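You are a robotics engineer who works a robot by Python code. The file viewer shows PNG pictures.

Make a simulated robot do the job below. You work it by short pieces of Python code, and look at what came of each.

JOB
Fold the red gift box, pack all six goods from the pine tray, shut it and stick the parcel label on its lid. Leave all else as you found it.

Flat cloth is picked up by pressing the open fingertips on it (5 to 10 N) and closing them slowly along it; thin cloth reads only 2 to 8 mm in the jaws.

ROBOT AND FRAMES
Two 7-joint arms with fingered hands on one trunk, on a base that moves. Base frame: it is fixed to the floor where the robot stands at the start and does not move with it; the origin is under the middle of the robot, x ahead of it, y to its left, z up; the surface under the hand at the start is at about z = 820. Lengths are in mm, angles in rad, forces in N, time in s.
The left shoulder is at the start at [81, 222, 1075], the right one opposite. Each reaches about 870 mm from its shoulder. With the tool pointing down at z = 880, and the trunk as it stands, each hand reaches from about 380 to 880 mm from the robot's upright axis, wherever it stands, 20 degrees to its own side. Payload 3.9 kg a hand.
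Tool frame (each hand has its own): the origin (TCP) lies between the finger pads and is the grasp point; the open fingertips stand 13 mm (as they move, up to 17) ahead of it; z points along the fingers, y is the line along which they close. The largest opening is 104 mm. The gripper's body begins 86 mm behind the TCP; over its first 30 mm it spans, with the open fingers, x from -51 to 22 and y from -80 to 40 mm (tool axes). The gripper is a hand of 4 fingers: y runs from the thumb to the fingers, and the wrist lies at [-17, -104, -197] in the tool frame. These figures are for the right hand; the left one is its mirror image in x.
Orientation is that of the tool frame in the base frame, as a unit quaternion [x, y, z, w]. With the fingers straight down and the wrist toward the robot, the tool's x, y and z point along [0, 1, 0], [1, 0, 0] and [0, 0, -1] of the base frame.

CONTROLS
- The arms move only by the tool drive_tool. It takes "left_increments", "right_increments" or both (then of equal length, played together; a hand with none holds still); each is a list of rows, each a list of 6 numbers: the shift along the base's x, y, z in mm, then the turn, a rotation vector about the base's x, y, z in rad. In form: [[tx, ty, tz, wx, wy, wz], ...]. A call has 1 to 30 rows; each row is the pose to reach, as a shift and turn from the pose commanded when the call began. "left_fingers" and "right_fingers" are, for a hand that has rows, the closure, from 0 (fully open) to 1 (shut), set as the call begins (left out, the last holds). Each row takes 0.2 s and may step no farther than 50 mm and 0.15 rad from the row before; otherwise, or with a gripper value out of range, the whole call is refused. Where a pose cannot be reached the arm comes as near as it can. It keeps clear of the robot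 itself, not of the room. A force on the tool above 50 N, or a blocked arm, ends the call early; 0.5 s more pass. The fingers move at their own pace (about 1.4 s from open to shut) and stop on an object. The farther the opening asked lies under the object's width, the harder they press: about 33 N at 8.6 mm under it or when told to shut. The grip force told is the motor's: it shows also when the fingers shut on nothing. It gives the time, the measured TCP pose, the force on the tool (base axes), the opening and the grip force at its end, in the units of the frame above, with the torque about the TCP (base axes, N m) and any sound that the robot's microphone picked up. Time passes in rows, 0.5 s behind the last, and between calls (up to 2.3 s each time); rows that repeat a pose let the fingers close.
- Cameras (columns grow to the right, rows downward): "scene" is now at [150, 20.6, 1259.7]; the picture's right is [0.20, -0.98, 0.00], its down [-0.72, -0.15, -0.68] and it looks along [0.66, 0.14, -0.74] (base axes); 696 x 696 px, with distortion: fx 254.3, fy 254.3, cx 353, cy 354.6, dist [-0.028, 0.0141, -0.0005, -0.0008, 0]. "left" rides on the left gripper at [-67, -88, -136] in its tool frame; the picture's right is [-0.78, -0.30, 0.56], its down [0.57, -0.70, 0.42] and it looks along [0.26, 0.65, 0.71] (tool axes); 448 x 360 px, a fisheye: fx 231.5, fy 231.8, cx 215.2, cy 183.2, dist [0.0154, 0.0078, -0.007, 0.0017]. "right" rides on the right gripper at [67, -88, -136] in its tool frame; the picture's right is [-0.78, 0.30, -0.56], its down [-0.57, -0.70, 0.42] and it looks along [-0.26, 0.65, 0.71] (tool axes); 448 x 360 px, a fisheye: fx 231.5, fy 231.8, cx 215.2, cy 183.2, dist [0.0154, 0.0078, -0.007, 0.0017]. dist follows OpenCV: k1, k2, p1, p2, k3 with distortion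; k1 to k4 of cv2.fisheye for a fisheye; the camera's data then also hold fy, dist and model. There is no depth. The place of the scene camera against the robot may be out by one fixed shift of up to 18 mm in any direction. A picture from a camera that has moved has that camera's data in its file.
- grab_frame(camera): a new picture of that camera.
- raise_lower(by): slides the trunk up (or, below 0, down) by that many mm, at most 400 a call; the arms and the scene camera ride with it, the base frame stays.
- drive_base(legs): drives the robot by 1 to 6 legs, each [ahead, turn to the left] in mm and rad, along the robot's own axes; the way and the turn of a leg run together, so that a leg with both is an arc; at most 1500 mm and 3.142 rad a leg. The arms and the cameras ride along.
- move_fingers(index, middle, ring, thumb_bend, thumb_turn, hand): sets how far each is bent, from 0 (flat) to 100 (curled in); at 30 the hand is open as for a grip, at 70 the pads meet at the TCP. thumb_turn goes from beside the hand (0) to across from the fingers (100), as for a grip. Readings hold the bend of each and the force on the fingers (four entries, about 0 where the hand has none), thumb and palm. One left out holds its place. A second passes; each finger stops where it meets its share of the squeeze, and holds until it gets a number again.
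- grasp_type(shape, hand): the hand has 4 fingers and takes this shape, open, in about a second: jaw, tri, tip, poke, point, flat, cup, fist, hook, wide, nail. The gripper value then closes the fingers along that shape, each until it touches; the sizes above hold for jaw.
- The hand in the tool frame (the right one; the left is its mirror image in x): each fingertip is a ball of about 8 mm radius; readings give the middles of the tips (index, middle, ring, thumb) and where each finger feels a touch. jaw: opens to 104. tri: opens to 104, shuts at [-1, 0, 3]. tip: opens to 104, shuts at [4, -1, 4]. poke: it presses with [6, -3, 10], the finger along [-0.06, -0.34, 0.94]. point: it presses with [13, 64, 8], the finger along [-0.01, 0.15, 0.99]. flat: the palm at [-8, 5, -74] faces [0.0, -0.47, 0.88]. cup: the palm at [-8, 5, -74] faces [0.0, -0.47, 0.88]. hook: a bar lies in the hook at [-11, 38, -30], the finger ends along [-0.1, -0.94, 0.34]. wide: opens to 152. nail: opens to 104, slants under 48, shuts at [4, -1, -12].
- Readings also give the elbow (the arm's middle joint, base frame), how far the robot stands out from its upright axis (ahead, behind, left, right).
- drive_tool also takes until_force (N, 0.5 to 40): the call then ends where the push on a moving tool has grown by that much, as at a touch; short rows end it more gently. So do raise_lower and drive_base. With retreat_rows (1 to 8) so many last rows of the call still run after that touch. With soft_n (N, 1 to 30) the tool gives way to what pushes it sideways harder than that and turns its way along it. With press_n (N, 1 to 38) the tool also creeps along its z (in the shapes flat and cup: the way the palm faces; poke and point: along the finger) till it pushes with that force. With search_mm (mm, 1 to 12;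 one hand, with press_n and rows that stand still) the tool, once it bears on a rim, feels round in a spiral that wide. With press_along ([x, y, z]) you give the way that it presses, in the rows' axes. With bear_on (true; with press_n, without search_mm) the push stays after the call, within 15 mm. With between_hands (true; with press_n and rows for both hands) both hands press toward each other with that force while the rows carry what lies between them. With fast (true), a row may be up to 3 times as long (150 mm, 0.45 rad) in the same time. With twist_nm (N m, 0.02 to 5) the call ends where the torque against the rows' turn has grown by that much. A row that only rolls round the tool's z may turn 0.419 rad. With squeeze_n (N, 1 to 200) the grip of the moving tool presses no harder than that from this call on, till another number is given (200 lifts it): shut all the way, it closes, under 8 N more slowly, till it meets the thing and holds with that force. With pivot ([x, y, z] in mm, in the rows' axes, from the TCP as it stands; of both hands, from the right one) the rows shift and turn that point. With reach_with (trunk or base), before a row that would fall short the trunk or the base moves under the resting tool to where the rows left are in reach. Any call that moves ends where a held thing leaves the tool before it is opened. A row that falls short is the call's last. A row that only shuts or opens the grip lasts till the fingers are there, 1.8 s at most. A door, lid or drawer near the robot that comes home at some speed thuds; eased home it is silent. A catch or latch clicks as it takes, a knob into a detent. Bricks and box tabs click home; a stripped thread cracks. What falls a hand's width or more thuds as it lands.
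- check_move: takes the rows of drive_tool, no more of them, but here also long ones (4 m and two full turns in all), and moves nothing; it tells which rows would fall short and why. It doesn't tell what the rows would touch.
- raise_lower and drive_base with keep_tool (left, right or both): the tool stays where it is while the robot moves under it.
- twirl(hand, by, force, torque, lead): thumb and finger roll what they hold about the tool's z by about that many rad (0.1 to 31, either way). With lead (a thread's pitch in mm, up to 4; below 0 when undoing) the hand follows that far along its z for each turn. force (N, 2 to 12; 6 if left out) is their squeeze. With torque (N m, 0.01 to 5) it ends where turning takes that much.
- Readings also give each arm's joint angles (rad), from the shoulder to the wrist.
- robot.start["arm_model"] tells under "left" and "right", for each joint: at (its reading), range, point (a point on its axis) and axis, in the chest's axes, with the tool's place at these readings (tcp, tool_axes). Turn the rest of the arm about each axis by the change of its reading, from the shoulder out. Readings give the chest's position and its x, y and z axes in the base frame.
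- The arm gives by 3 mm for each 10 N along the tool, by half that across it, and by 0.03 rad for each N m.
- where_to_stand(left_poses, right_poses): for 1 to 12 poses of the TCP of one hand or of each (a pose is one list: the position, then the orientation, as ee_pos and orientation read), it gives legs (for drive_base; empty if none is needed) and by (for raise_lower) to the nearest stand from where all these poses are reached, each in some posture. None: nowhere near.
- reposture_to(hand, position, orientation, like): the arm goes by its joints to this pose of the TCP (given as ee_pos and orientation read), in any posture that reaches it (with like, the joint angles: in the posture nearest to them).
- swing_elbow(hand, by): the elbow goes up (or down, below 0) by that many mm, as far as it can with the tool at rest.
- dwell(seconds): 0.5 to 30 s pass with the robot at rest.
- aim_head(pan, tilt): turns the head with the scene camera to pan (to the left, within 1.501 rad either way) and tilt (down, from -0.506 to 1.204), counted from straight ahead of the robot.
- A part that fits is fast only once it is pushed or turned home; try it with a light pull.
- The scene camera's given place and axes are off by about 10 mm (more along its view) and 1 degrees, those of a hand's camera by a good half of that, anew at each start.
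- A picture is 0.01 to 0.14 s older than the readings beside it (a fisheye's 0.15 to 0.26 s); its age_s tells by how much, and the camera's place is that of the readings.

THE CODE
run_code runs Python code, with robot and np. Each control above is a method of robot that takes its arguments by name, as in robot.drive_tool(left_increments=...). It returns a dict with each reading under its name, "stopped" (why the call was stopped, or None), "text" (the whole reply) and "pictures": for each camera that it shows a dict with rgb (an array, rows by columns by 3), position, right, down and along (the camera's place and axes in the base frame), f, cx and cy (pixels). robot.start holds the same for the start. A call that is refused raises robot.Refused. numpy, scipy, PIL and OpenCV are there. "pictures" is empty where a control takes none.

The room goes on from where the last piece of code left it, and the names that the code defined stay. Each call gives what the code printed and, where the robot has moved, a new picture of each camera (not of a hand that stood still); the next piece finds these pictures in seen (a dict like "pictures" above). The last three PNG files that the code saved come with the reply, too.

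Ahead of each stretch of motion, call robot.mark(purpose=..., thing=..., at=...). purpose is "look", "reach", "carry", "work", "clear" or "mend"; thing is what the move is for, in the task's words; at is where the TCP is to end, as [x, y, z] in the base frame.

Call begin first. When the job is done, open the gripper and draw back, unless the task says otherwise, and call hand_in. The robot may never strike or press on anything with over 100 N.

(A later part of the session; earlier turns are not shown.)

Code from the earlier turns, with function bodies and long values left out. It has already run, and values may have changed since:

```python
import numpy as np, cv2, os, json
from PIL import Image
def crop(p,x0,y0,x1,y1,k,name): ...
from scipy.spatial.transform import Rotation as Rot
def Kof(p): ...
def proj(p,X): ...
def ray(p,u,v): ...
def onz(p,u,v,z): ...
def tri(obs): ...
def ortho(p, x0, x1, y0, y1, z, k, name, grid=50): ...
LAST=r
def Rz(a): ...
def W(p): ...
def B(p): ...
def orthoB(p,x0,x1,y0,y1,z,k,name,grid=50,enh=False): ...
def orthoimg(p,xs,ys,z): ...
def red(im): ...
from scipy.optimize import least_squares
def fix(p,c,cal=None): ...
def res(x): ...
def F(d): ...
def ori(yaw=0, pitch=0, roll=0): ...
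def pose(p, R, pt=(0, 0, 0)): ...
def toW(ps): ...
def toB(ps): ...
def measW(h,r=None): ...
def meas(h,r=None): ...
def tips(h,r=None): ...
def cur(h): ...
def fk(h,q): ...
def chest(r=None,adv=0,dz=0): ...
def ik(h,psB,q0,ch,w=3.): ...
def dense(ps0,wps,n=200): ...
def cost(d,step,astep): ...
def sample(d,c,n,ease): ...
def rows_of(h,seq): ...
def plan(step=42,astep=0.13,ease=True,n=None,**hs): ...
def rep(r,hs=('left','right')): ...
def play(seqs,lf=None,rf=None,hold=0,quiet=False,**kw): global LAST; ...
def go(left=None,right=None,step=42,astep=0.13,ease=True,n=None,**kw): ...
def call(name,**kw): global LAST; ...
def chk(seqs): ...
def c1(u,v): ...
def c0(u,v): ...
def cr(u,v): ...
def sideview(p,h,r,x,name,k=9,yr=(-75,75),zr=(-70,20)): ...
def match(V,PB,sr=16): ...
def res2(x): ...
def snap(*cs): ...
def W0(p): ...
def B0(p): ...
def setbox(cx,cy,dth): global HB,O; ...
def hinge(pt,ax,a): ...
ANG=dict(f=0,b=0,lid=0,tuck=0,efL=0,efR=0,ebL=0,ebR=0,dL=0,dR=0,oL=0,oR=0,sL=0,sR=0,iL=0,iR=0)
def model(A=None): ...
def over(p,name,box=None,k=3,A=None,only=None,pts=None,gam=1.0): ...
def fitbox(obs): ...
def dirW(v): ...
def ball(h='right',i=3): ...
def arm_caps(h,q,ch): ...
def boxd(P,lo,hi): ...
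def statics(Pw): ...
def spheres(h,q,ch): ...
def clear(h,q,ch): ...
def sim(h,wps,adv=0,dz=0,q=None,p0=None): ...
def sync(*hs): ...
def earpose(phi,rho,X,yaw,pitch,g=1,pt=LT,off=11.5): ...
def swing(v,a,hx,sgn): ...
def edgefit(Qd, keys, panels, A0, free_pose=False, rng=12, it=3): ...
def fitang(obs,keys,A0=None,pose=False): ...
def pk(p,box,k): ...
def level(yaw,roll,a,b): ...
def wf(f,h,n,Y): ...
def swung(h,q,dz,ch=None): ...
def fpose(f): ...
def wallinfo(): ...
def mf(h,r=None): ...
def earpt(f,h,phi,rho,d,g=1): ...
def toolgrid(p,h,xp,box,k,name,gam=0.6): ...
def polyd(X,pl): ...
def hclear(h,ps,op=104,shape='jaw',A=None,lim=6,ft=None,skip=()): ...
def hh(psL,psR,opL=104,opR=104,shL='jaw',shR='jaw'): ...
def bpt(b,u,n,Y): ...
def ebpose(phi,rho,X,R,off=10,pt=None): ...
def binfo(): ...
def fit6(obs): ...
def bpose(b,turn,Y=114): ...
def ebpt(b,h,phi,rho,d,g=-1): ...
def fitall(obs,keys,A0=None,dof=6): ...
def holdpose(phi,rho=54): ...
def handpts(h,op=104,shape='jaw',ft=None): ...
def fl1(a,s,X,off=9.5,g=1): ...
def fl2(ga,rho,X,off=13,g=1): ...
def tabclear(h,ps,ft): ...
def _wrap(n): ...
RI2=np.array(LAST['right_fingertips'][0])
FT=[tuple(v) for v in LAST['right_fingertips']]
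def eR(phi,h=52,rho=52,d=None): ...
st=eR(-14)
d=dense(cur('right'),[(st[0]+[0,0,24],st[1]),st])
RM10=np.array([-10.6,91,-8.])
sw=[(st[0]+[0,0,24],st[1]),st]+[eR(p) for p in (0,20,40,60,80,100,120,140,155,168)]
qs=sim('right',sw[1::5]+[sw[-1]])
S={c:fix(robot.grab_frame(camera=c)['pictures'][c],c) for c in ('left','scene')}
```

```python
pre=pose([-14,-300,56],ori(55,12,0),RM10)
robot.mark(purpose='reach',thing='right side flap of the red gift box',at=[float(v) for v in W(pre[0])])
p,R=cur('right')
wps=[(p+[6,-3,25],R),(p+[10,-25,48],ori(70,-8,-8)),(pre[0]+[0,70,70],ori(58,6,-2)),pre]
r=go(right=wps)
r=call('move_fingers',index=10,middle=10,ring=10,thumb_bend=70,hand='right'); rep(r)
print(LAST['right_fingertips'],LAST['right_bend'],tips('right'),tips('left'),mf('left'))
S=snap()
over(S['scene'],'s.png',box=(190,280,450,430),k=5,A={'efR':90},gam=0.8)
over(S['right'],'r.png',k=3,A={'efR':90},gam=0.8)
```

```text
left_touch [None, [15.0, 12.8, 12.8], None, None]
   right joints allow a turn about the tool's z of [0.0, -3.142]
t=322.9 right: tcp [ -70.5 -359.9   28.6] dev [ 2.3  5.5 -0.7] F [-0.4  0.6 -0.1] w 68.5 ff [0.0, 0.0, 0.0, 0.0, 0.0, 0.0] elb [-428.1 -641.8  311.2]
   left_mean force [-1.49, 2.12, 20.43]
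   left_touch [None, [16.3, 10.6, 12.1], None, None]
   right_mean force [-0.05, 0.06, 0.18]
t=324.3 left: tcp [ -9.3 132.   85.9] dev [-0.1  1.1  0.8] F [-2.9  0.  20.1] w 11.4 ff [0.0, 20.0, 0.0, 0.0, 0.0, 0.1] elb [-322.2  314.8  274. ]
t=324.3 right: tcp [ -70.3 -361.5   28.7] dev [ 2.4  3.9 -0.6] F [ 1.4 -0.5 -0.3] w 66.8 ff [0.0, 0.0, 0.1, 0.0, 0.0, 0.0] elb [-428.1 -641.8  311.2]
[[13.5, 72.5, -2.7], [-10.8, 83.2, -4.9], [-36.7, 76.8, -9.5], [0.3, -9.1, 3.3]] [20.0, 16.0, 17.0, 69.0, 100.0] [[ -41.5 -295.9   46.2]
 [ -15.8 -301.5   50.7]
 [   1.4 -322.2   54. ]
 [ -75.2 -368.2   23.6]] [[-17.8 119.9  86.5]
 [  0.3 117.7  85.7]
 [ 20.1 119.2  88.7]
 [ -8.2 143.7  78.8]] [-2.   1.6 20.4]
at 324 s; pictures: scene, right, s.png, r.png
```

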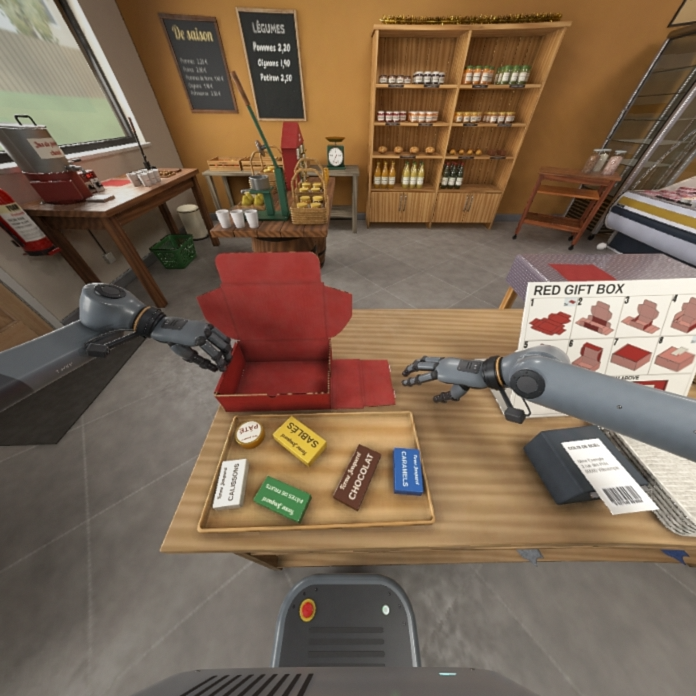

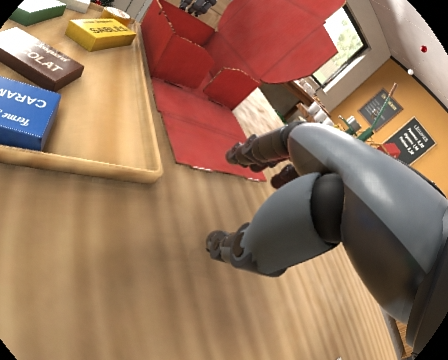

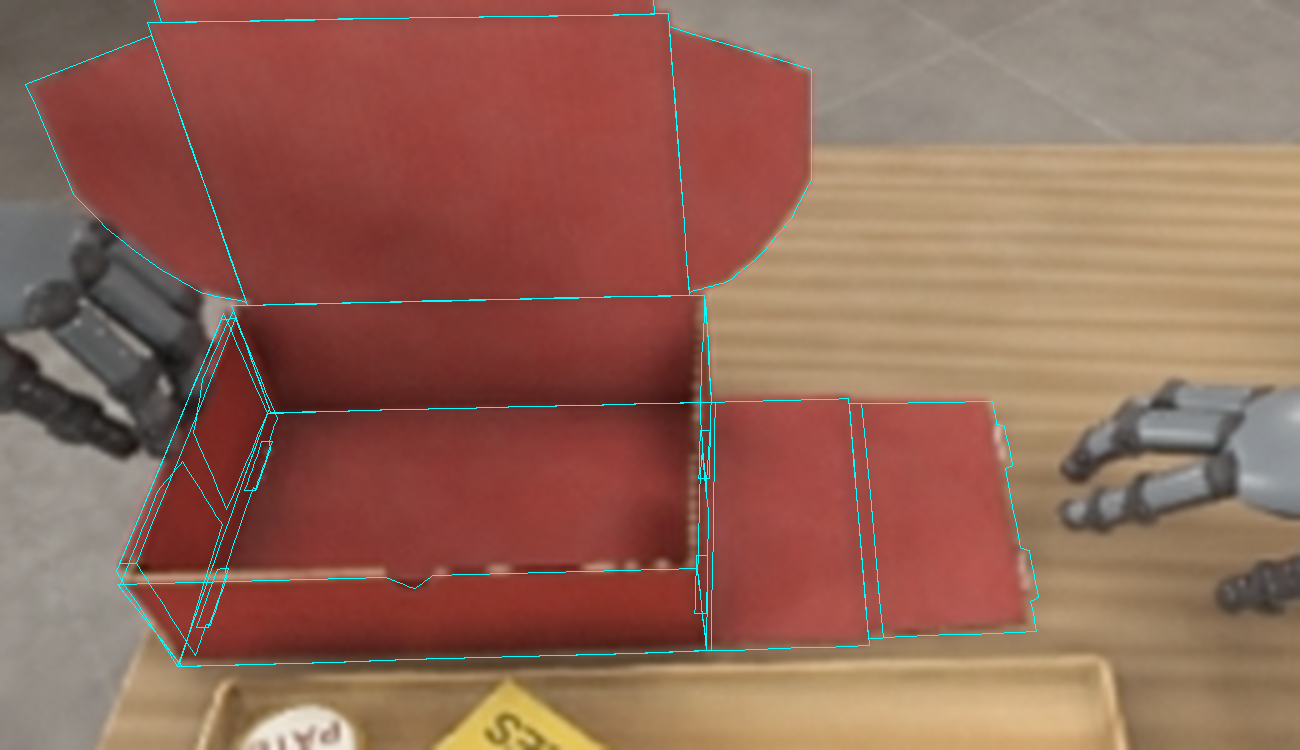

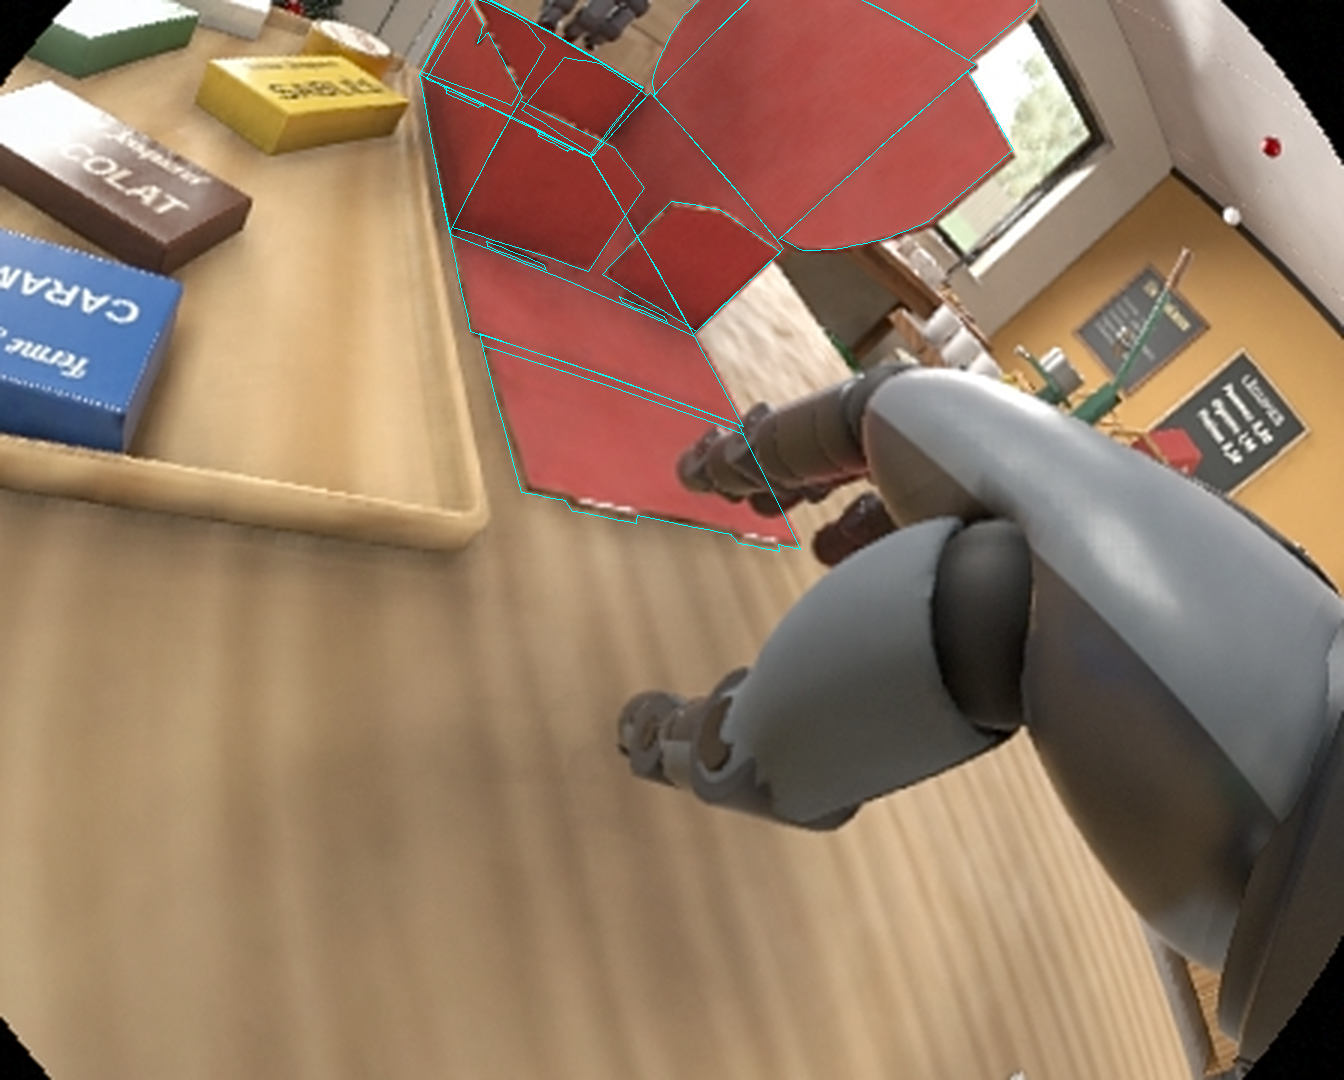

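```python
ANG.update(efR=92,ebR=92)
PIV=np.array([0,124.5,0.])
def Rx(d): return Rot.from_euler('x',d,degrees=True).as_matrix()
def tilt(ps,th): return (PIV+Rx(-th)@(ps[0]-PIV),Rx(-th)@ps[1])
L0=cur('left')
robot.mark(purpose='work',thing='red gift box (tilt it to lift its right flap off the table)',at=[float(v) for v in W(tilt(L0,14)[0])])
r=play({'left':[tilt(L0,t) for t in (1.5,4,7,10,12.5,14)]})
print(mf('left'),tips('left'),LAST['right_fingertips'],LAST['right_bend'],tips('right'))
S=snap()
def overT(p,name,th,box=None,k=3,A=None,pts=None,gam=0.8):
    global model
    m0=model
    model=lambda A=None:{n:PIV+(v-PIV)@Rx(-th).T for n,v in m0(A).items()}
    try: over(p,name,box=box,k=k,A=A,pts=pts,gam=gam)
    finally: model=m0
overT(S['scene'],'s.png',14,box=(170,240,450,430),k=4)
overT(S['right'],'r.png',14,k=3)
```

```text
left_touch [None, [16.7, 30.3, 16.8], None, None]
   left joints allow a turn about the tool's z of [0.524, -1.571]
t=326.0 left: tcp [ -8.2 151.1  74.4] dev [ 1.  -0.2 -6.6] F [ 0.4  3.  11.6] w 11.4 ff [0.0, 11.9, 0.0, 0.0, 0.0, 0.0] elb [-310.5  293.9  242.9]
[ 0.4  3.  11.6] [[-16.8 139.5  78. ]
 [  1.1 121.5  84.1]
 [ 21.2 139.2  80.1]
 [ -7.2 160.7  64.6]] [[15.1, 85.2, -13.0], [-11.5, 92.1, -7.7], [-36.8, 85.7, -13.2], [-0.7, -8.1, 2.0]] [10.0, 10.0, 10.0, 77.0, 100.0] [[ -35.7 -286.3   58.4]
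 [  -9.3 -294.9   54.7]
 [   7.3 -315.4   58.8]
 [ -72.7 -367.9   24.6]]
at 326 s; pictures: scene, right, left, s.png, r.png
```

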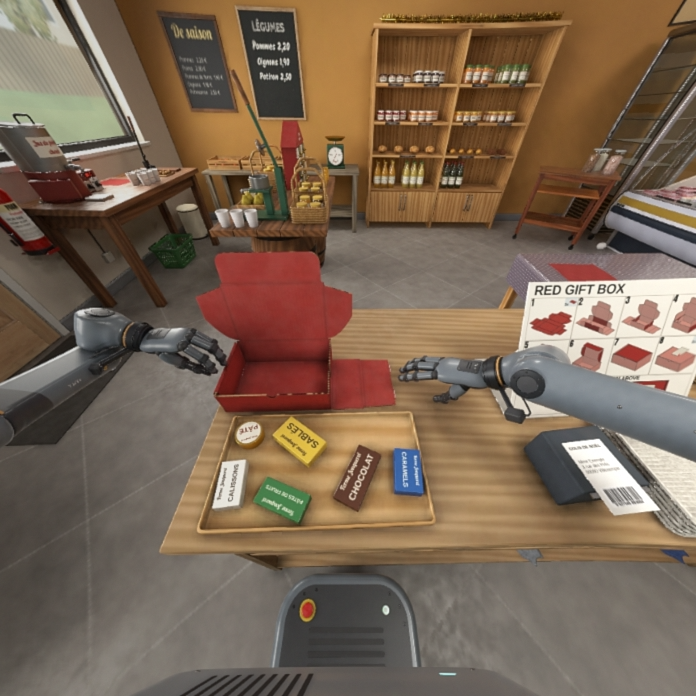

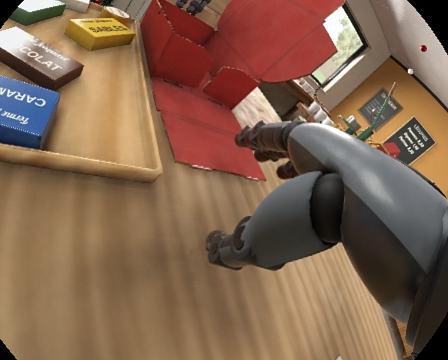

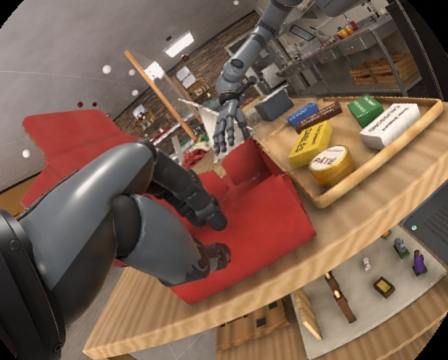

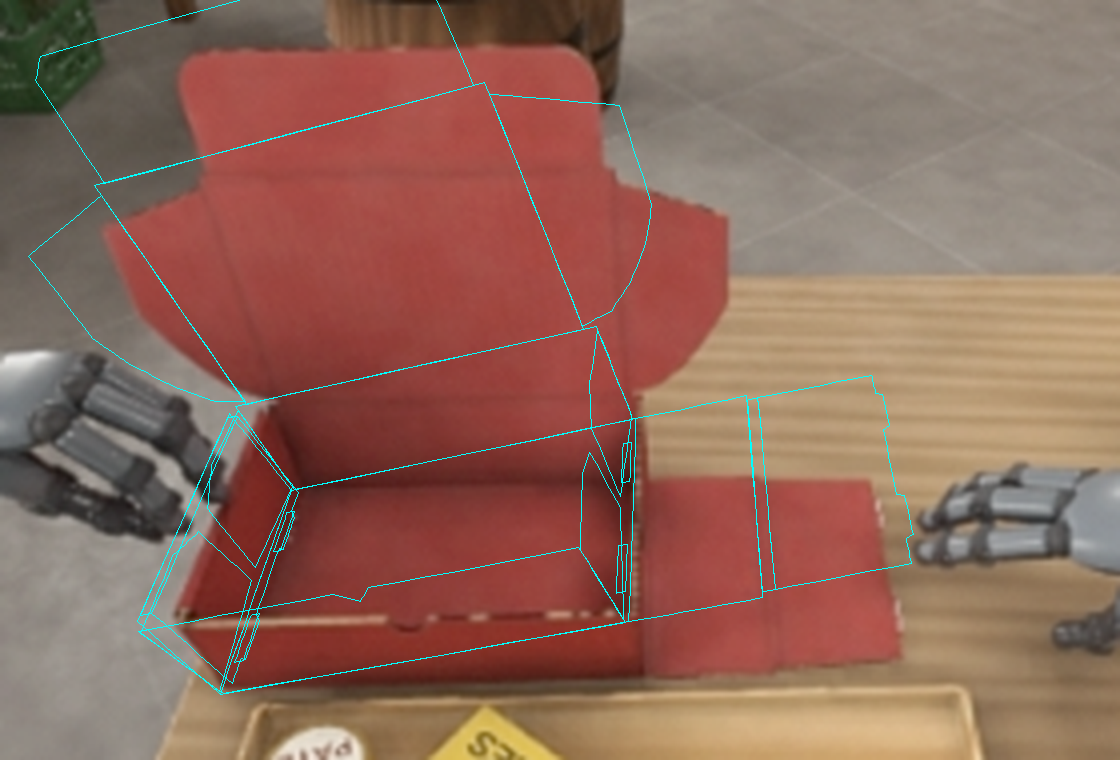

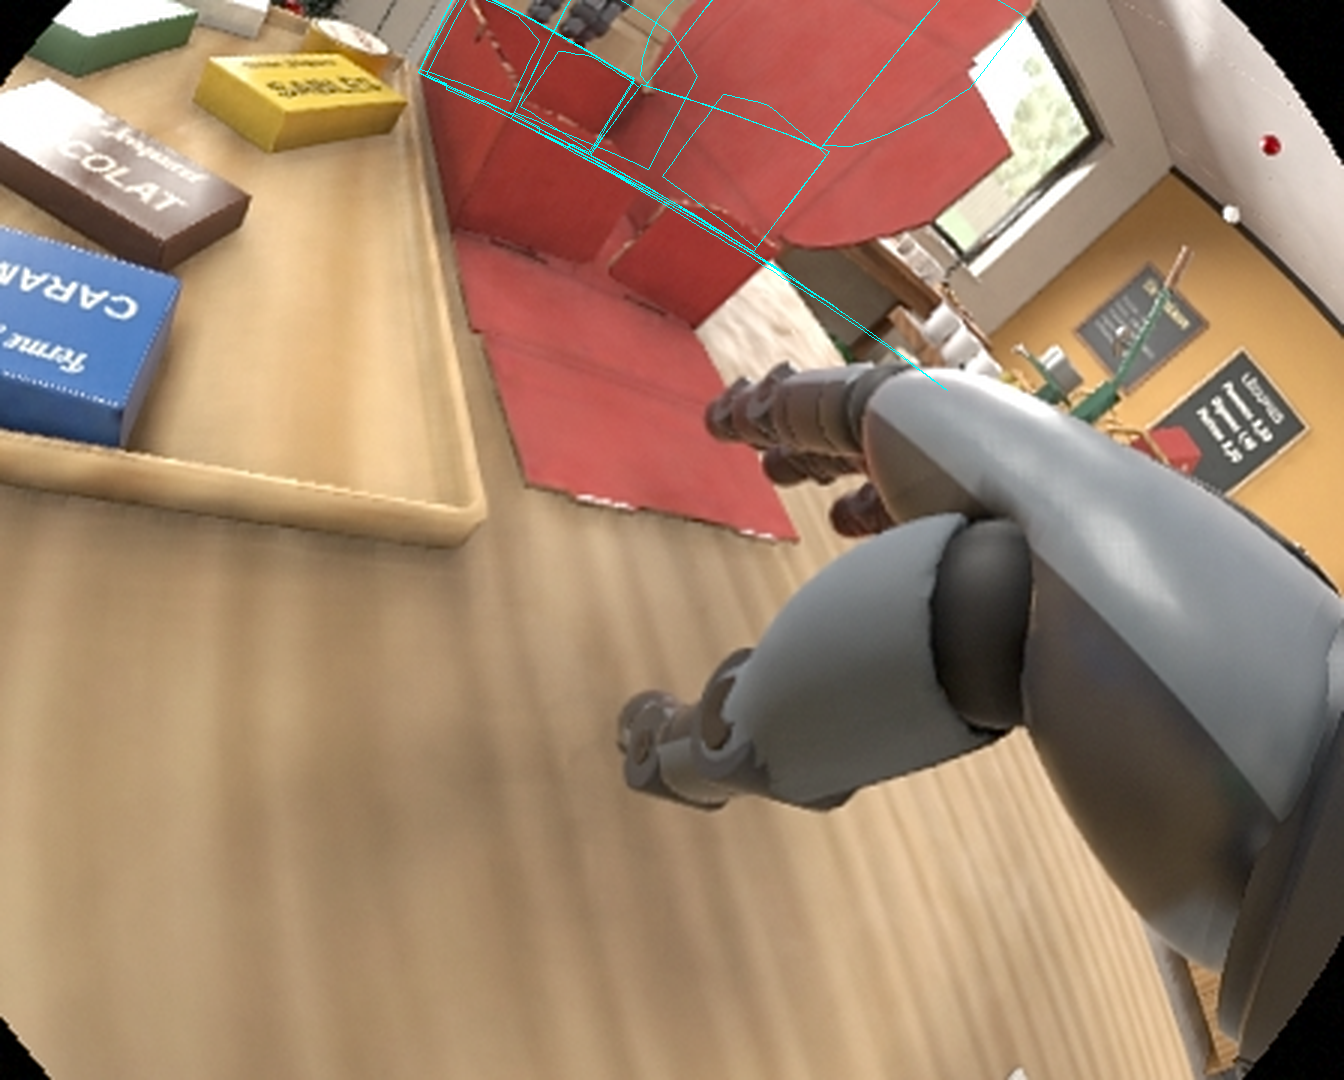

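```python
Rp=ori(-90,0,0)
robot.mark(purpose='mend',thing='left wall of the red gift box (pinch it instead of pressing on its top)',at=[float(v) for v in W([0,120,42])])
p,R=cur('left')
r=go(left=[(p+[0,-2,24],R),(np.array([0,122,116.]),Rp)]); sync('left')
print(tips('left'),mf('left'))
r=call('grasp_type',shape='jaw',hand='left'); rep(r,('left',)); print(tips('left'))
S=snap()
over(S['left'],'l.png',k=3,gam=0.8)
over(S['scene'],'s.png',box=(190,280,450,430),k=5,gam=0.8)
```

```text
left joints allow a turn about the tool's z of [5.061, -1.047]
t=328.6 left: tcp [ -1.9 122.5 102.9] dev [ -1.9   0.5 -13.1] F [-0.7  0.  -0.7] w 11.4 ff [0.0, 0.1, 0.0, 0.0, 0.0, 0.1] elb [-312.2  316.7  321.4]
[[-10.  110.8  98.9]
 [  8.8  94.5  93.5]
 [ 27.9 110.3 101.7]
 [ -1.1 136.  100.5]] [-0.7  0.  -0.7]
t=329.5 left: tcp [ -1.7 122.9 102.7] dev [ 0.2  0.4 -0.2] F [-0.2 -0.1  0.5] w 95.5 ff [0.1, 0.0, 0.0, 0.1, 0.0, 0.1] elb [-314.7  317.2  319.2]
[[-12.6  66.7  97.6]
 [ 10.2  64.2  97.2]
 [ 32.2  67.  100.1]
 [ -2.2 181.3 102.3]]
at 330 s; pictures: scene, left, l.png, s.png
```

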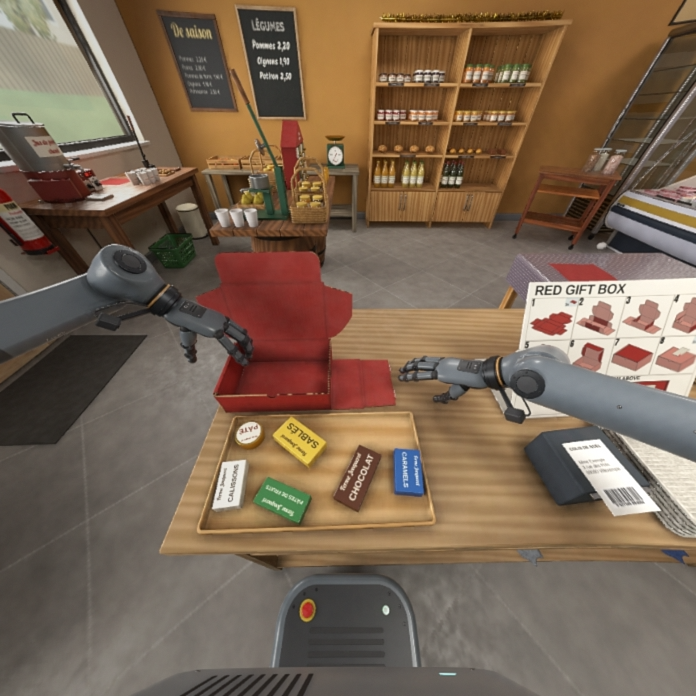

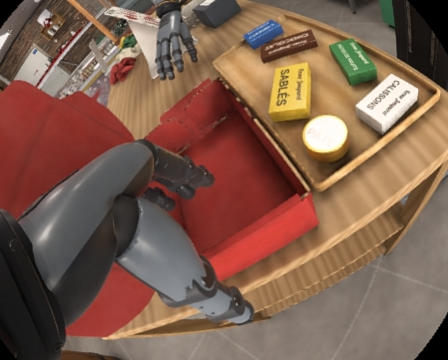

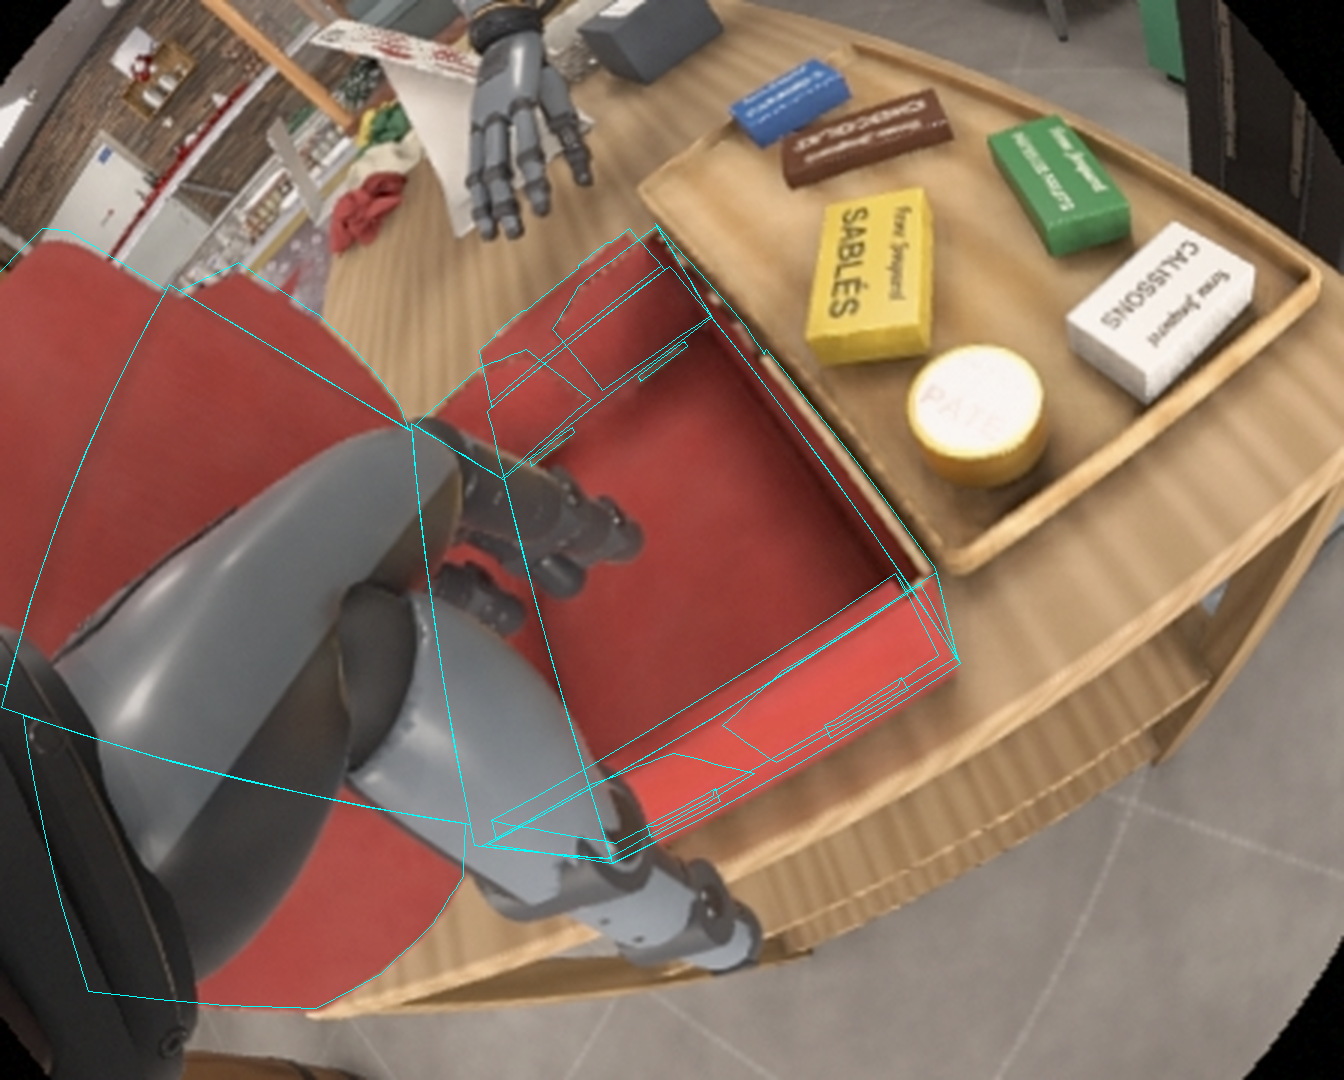

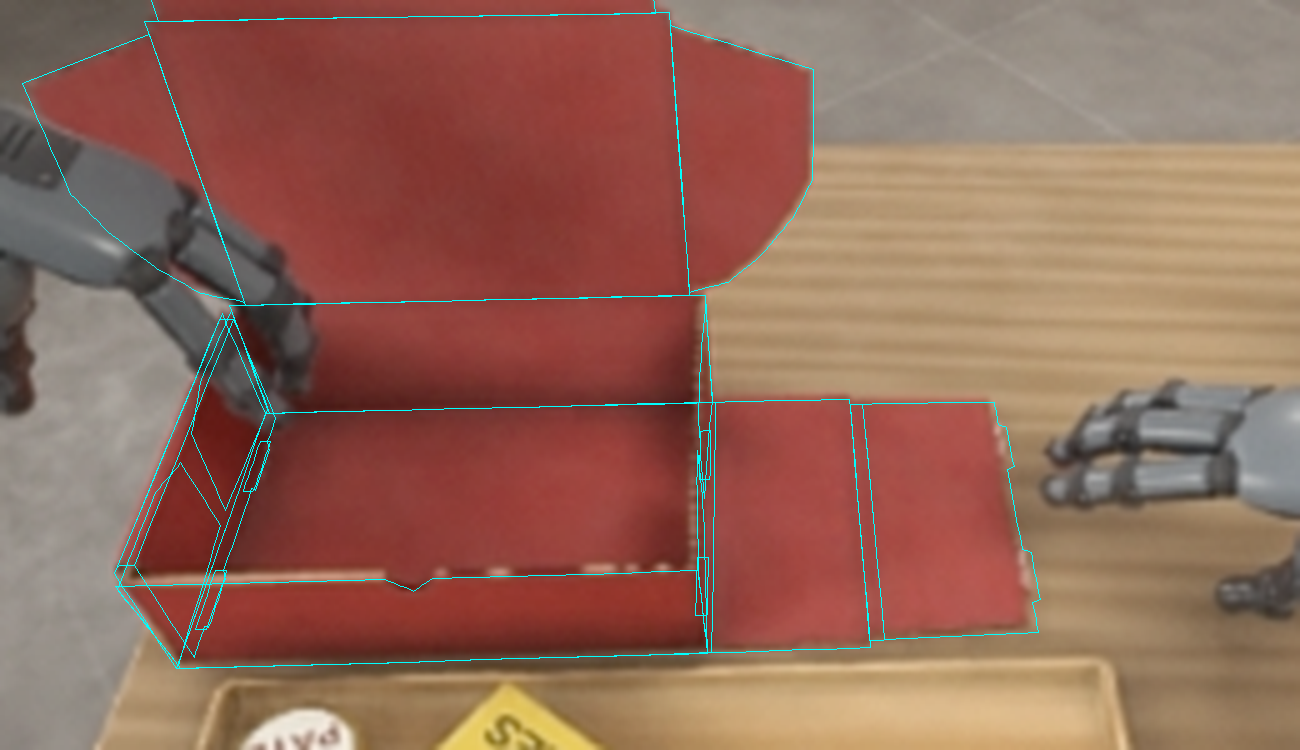

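```python
Lg=(np.array([0,121.,44]),ori(-90,0,0))
robot.mark(purpose='reach',thing='left wall of the red gift box',at=[float(v) for v in W(Lg[0])])
seq=plan(left=[Lg],n=3)
r=play(seq,lf=1.0,hold=7,squeeze_n=200)
print(tips('left'),mf('left'),LAST['left_gripper_force'])
```

```text
left_mean force [0.11, -0.06, -0.04]
   right_mean force [-0.1, -0.07, -0.03]
   left joints allow a turn about the tool's z of [4.887, -1.047]
t=333.2 left: tcp [  1.  121.8  44.2] dev [1.  0.8 0.2] F [-0.7 -1.2  0.4] w 54.7 ff [0.1, 0.0, 0.0, 0.0, 0.0, 0.0] elb [-313.2  313.3  293.3]
[[-10.4  66.7  39.5]
 [ 11.2  96.7  40.5]
 [ 31.8  99.1  43.6]
 [  1.5 151.1  41.5]] [ 0.1 -0.  -0. ] 0.1
at 333 s; pictures: scene, left
```

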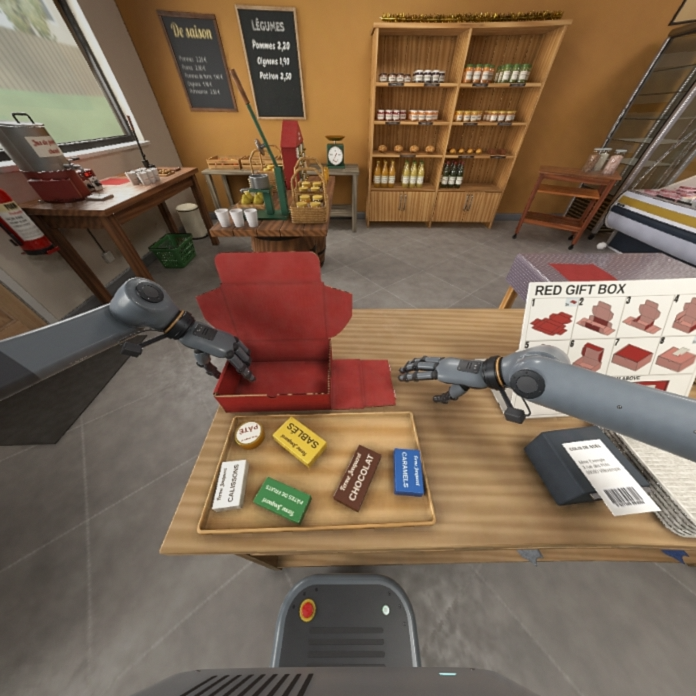

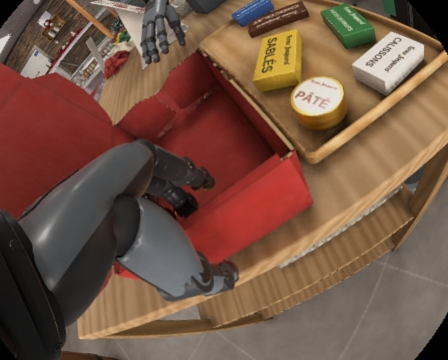

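```python
print(LAST['left_bend'],LAST['left_shape'],LAST['text'][-600:])
r=play({'left':[cur('left')]},lf=1.0)
print(tips('left'),mf('left'),LAST['left_gripper_force'],LAST['left_bend'])
```

```text
[33.0, 57.0, 59.0, 52.0, 100.0] jaw ger forces: [0.0, 0.0, 0.0, 0.0, 0.1, 0.0]
right_fingertips: [[15.1, 85.2, -13.0], [-11.5, 92.1, -7.7], [-36.8, 85.7, -13.2], [-0.7, -8.1, 2.0]]
right_joint angles: [0.443, 1.44, -0.785, 2.129, 1.634, -0.504, -0.445]
right_elbow: [300.7, -24.3, 1133.2]
left joints allow a turn about the tool's z of: [4.887, -1.047]
trunk travel left (down, up): [-620.0, 320.0]
robot x, y, heading: [303.4, 500.1, -0.314]
stands out: [609.0, 244.0, 528.0, 568.0]
chest position: [305.0, 500.3, 1166.2]
chest axes: [[0.952, -0.3061, -0.0002], [0.3061, 0.952, 0.0], [0.0002, 0.0, 1.0]]
head pan, tilt: [-0.002, 0.801]
   left_mean force [-0.37, 0.2, 0.29]
   left_touch [[-12.8, 21.5, 7.6], [8.3, 3.9, 7.9], None, [-0.6, -1.4, 0.1]]
   right_mean force [0.09, 0.03, 0.1]
   left joints allow a turn about the tool's z of [4.887, -1.047]
t=335.3 left: tcp [  1.2 121.6  44.4] dev [1.2 0.6 0.4] F [0.2 0.1 0.6] w 5.9 ff [1.6, 20.6, 0.1, 0.1, 21.9, 0.0] elb [-310.6  310.1  295.4]
[[ -8.1  95.8  37.2]
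 [ 12.4 115.3  40.4]
 [ 31.8 101.   45.2]
 [ -3.5 125.8  45. ]] [-0.4  0.1  0.3] 32.8 [53.0, 70.0, 62.0, 65.0, 100.0]
at 335 s; pictures: scene, left
```

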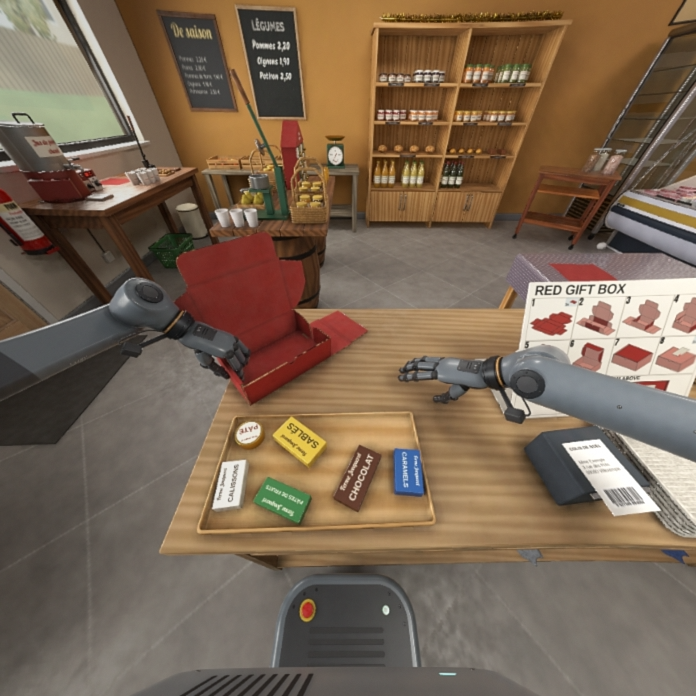

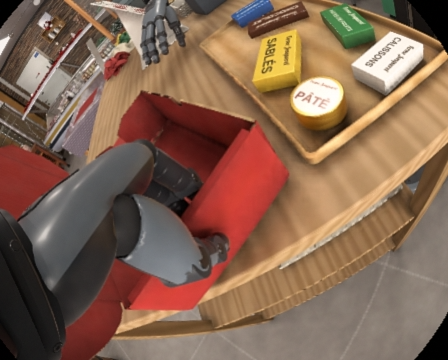

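```python
S=snap()
bx=(160,220,400,420)
Image.fromarray(S['scene']['rgb'][bx[1]:bx[3],bx[0]:bx[2]]).resize((240*6,200*6),Image.LANCZOS).save('s.png')
Image.fromarray(S['left']['rgb']).resize((448*3,360*3),Image.LANCZOS).save('l.png')
Image.fromarray(S['right']['rgb']).resize((448*3,360*3),Image.LANCZOS).save('r.png')
```

```text
at 335 s; pictures: s.png, l.png, r.png
```

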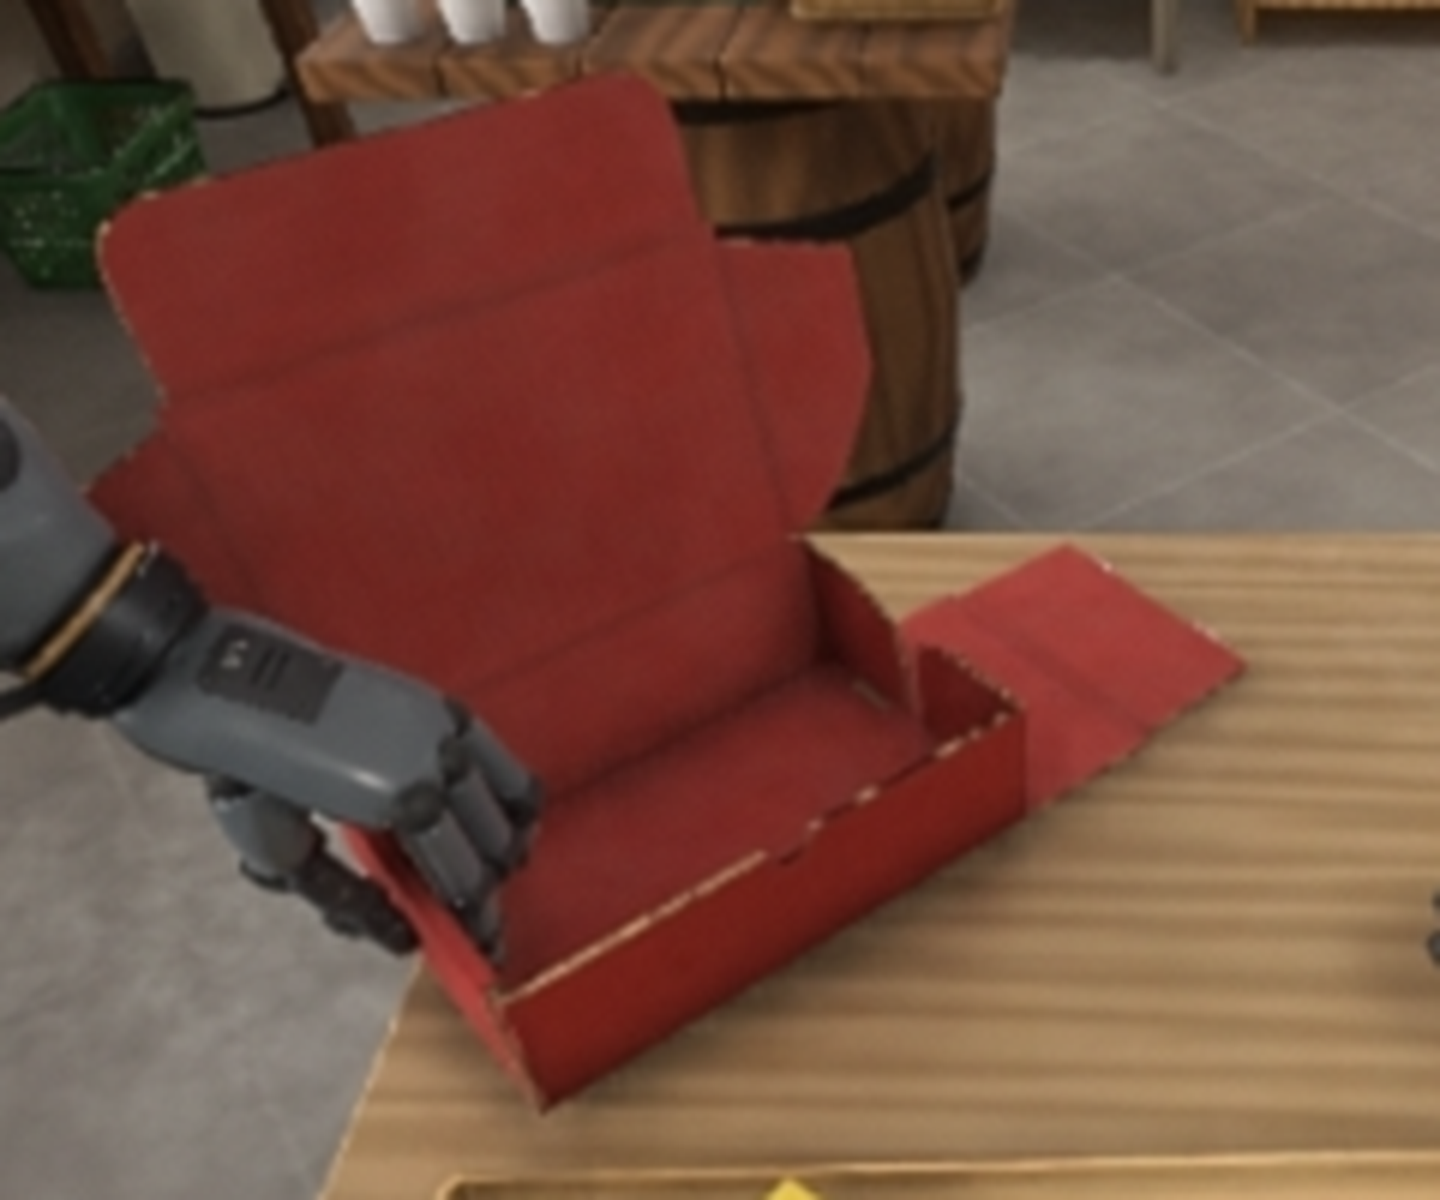

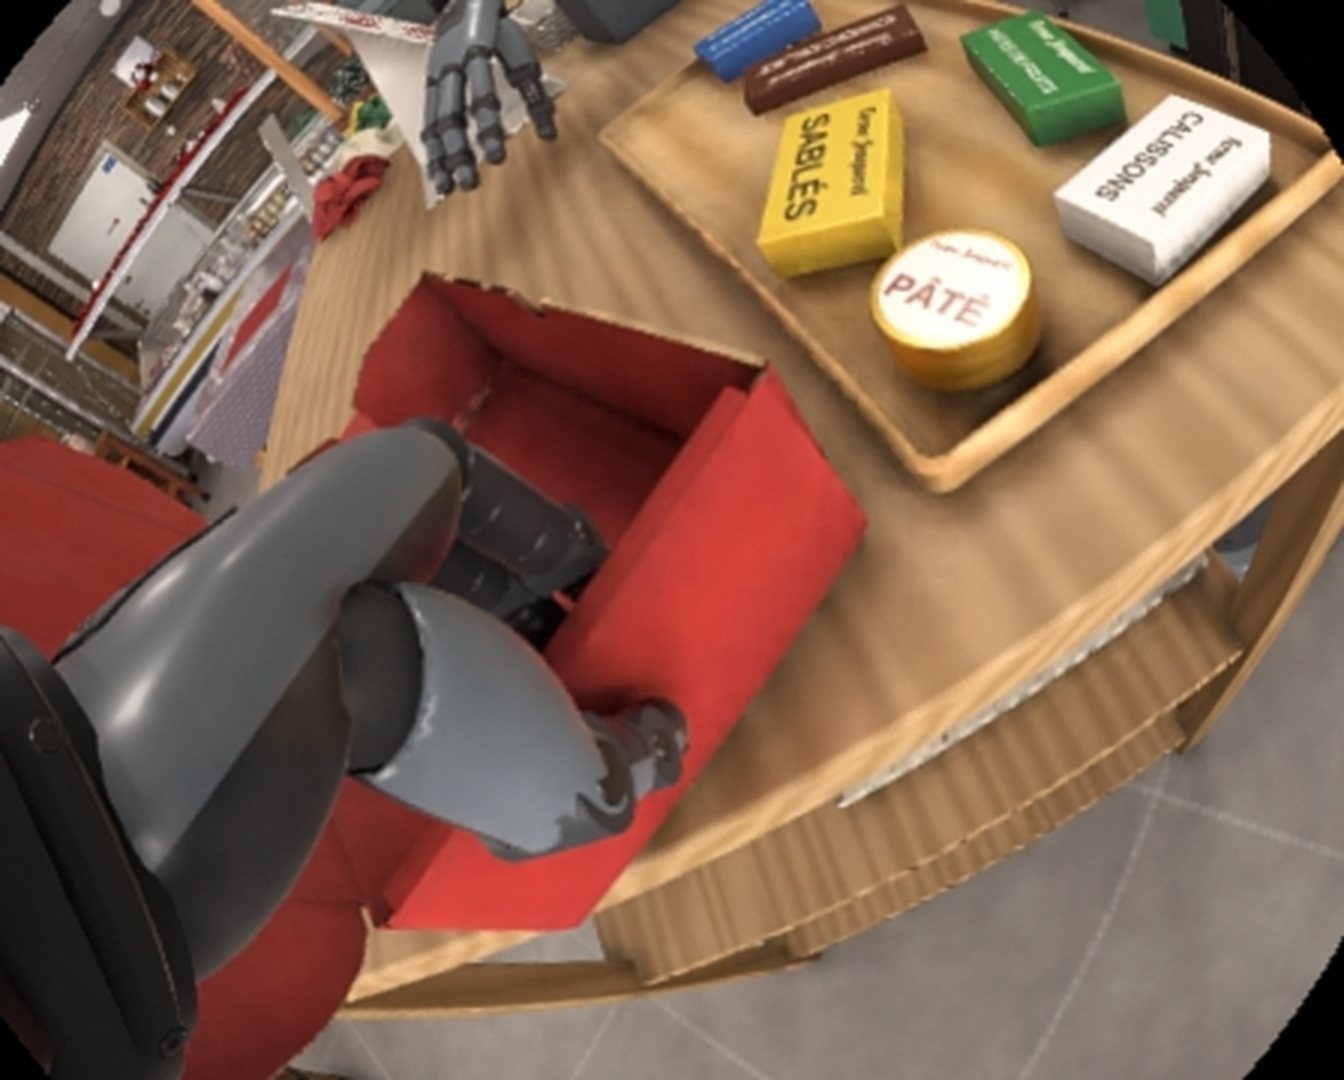

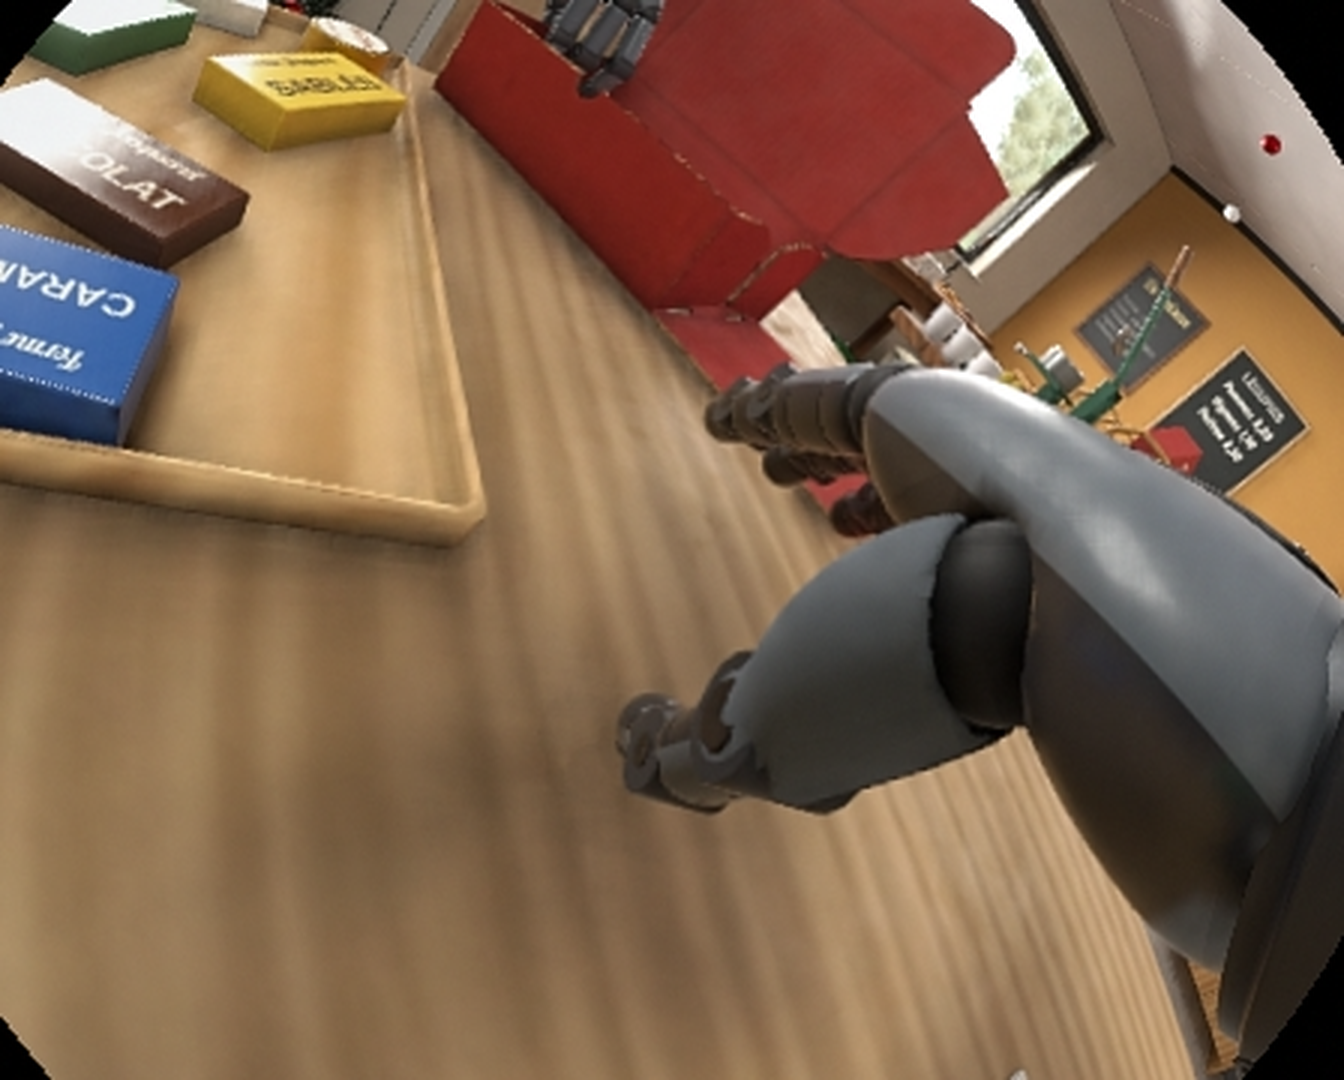

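```python
s=pk(S['scene'],bx,6); l=pk(S['left'],(0,0),3); rr=pk(S['right'],(0,0),3)
obs=[s(543,1112)+([-81,124,0],),s(1027,815)+([-81,-123,0],),s(1023,712)+('f',1),s(500,1003)+('f',5),s(1247,665)+('iR',11),s(1068,542)+('iR',2),s(805,538)+('b',1),s(849,248)+('dR',5),s(88,495)+('dL',5),
 l(868,523)+([-81,124,0],),l(578,930)+([81,124,0],),l(425,272)+('f',1),l(765,365)+('f',5),
 rr(434,88)+([-81,124,0],),rr(650,310)+([-81,-123,0],),rr(1009,197)+('dR',5)]
def fitall2(obs,keys,x0,A0=None):
    A0={**ANG,**(A0 or {})}
    def f(x):
        M=model({**A0,**dict(zip(keys,x[6:]))}); R=Rot.from_euler('xyz',x[3:6],degrees=True).as_matrix(); t=x[:3]; e=[]
        for o in obs:
            X=M[o[3]][o[4]] if isinstance(o[3],str) else np.asarray(o[3],float)
            e.append((proj(o[0],W(R@X+t))-o[1:3])*min(1,np.linalg.norm(o[0]['position']-W(R@X+t))/250))
        return np.concatenate(e)
    s=least_squares(f,np.r_[x0,[A0[k] for k in keys]],loss='soft_l1'); print('pose',s.x[:6],dict(zip(keys,np.round(s.x[6:],1).tolist())),'\nres',s.fun.reshape(-1,2).round(1).tolist()); return s.x
x=fitall2(obs,['f','b'],[70,20,0,0,0,35])
```

```text
pose [63.3 11.3  9.3 -5.2  0.4 29. ] {'f': 83.1, 'b': 61.3} 
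res [[-4.6, 4.0], [6.2, 7.3], [4.0, 6.9], [-8.6, 6.3], [15.7, 6.6], [17.5, 0.4], [7.0, -3.5], [0.2, -5.1], [-7.3, 0.1], [-7.4, -0.2], [0.6, 2.5], [-17.8, 2.3], [-0.1, -0.3], [0.2, 4.2], [12.6, -1.4], [-3.0, 0.4]]
at 335 s; pictures: none, as the robot has not moved
```

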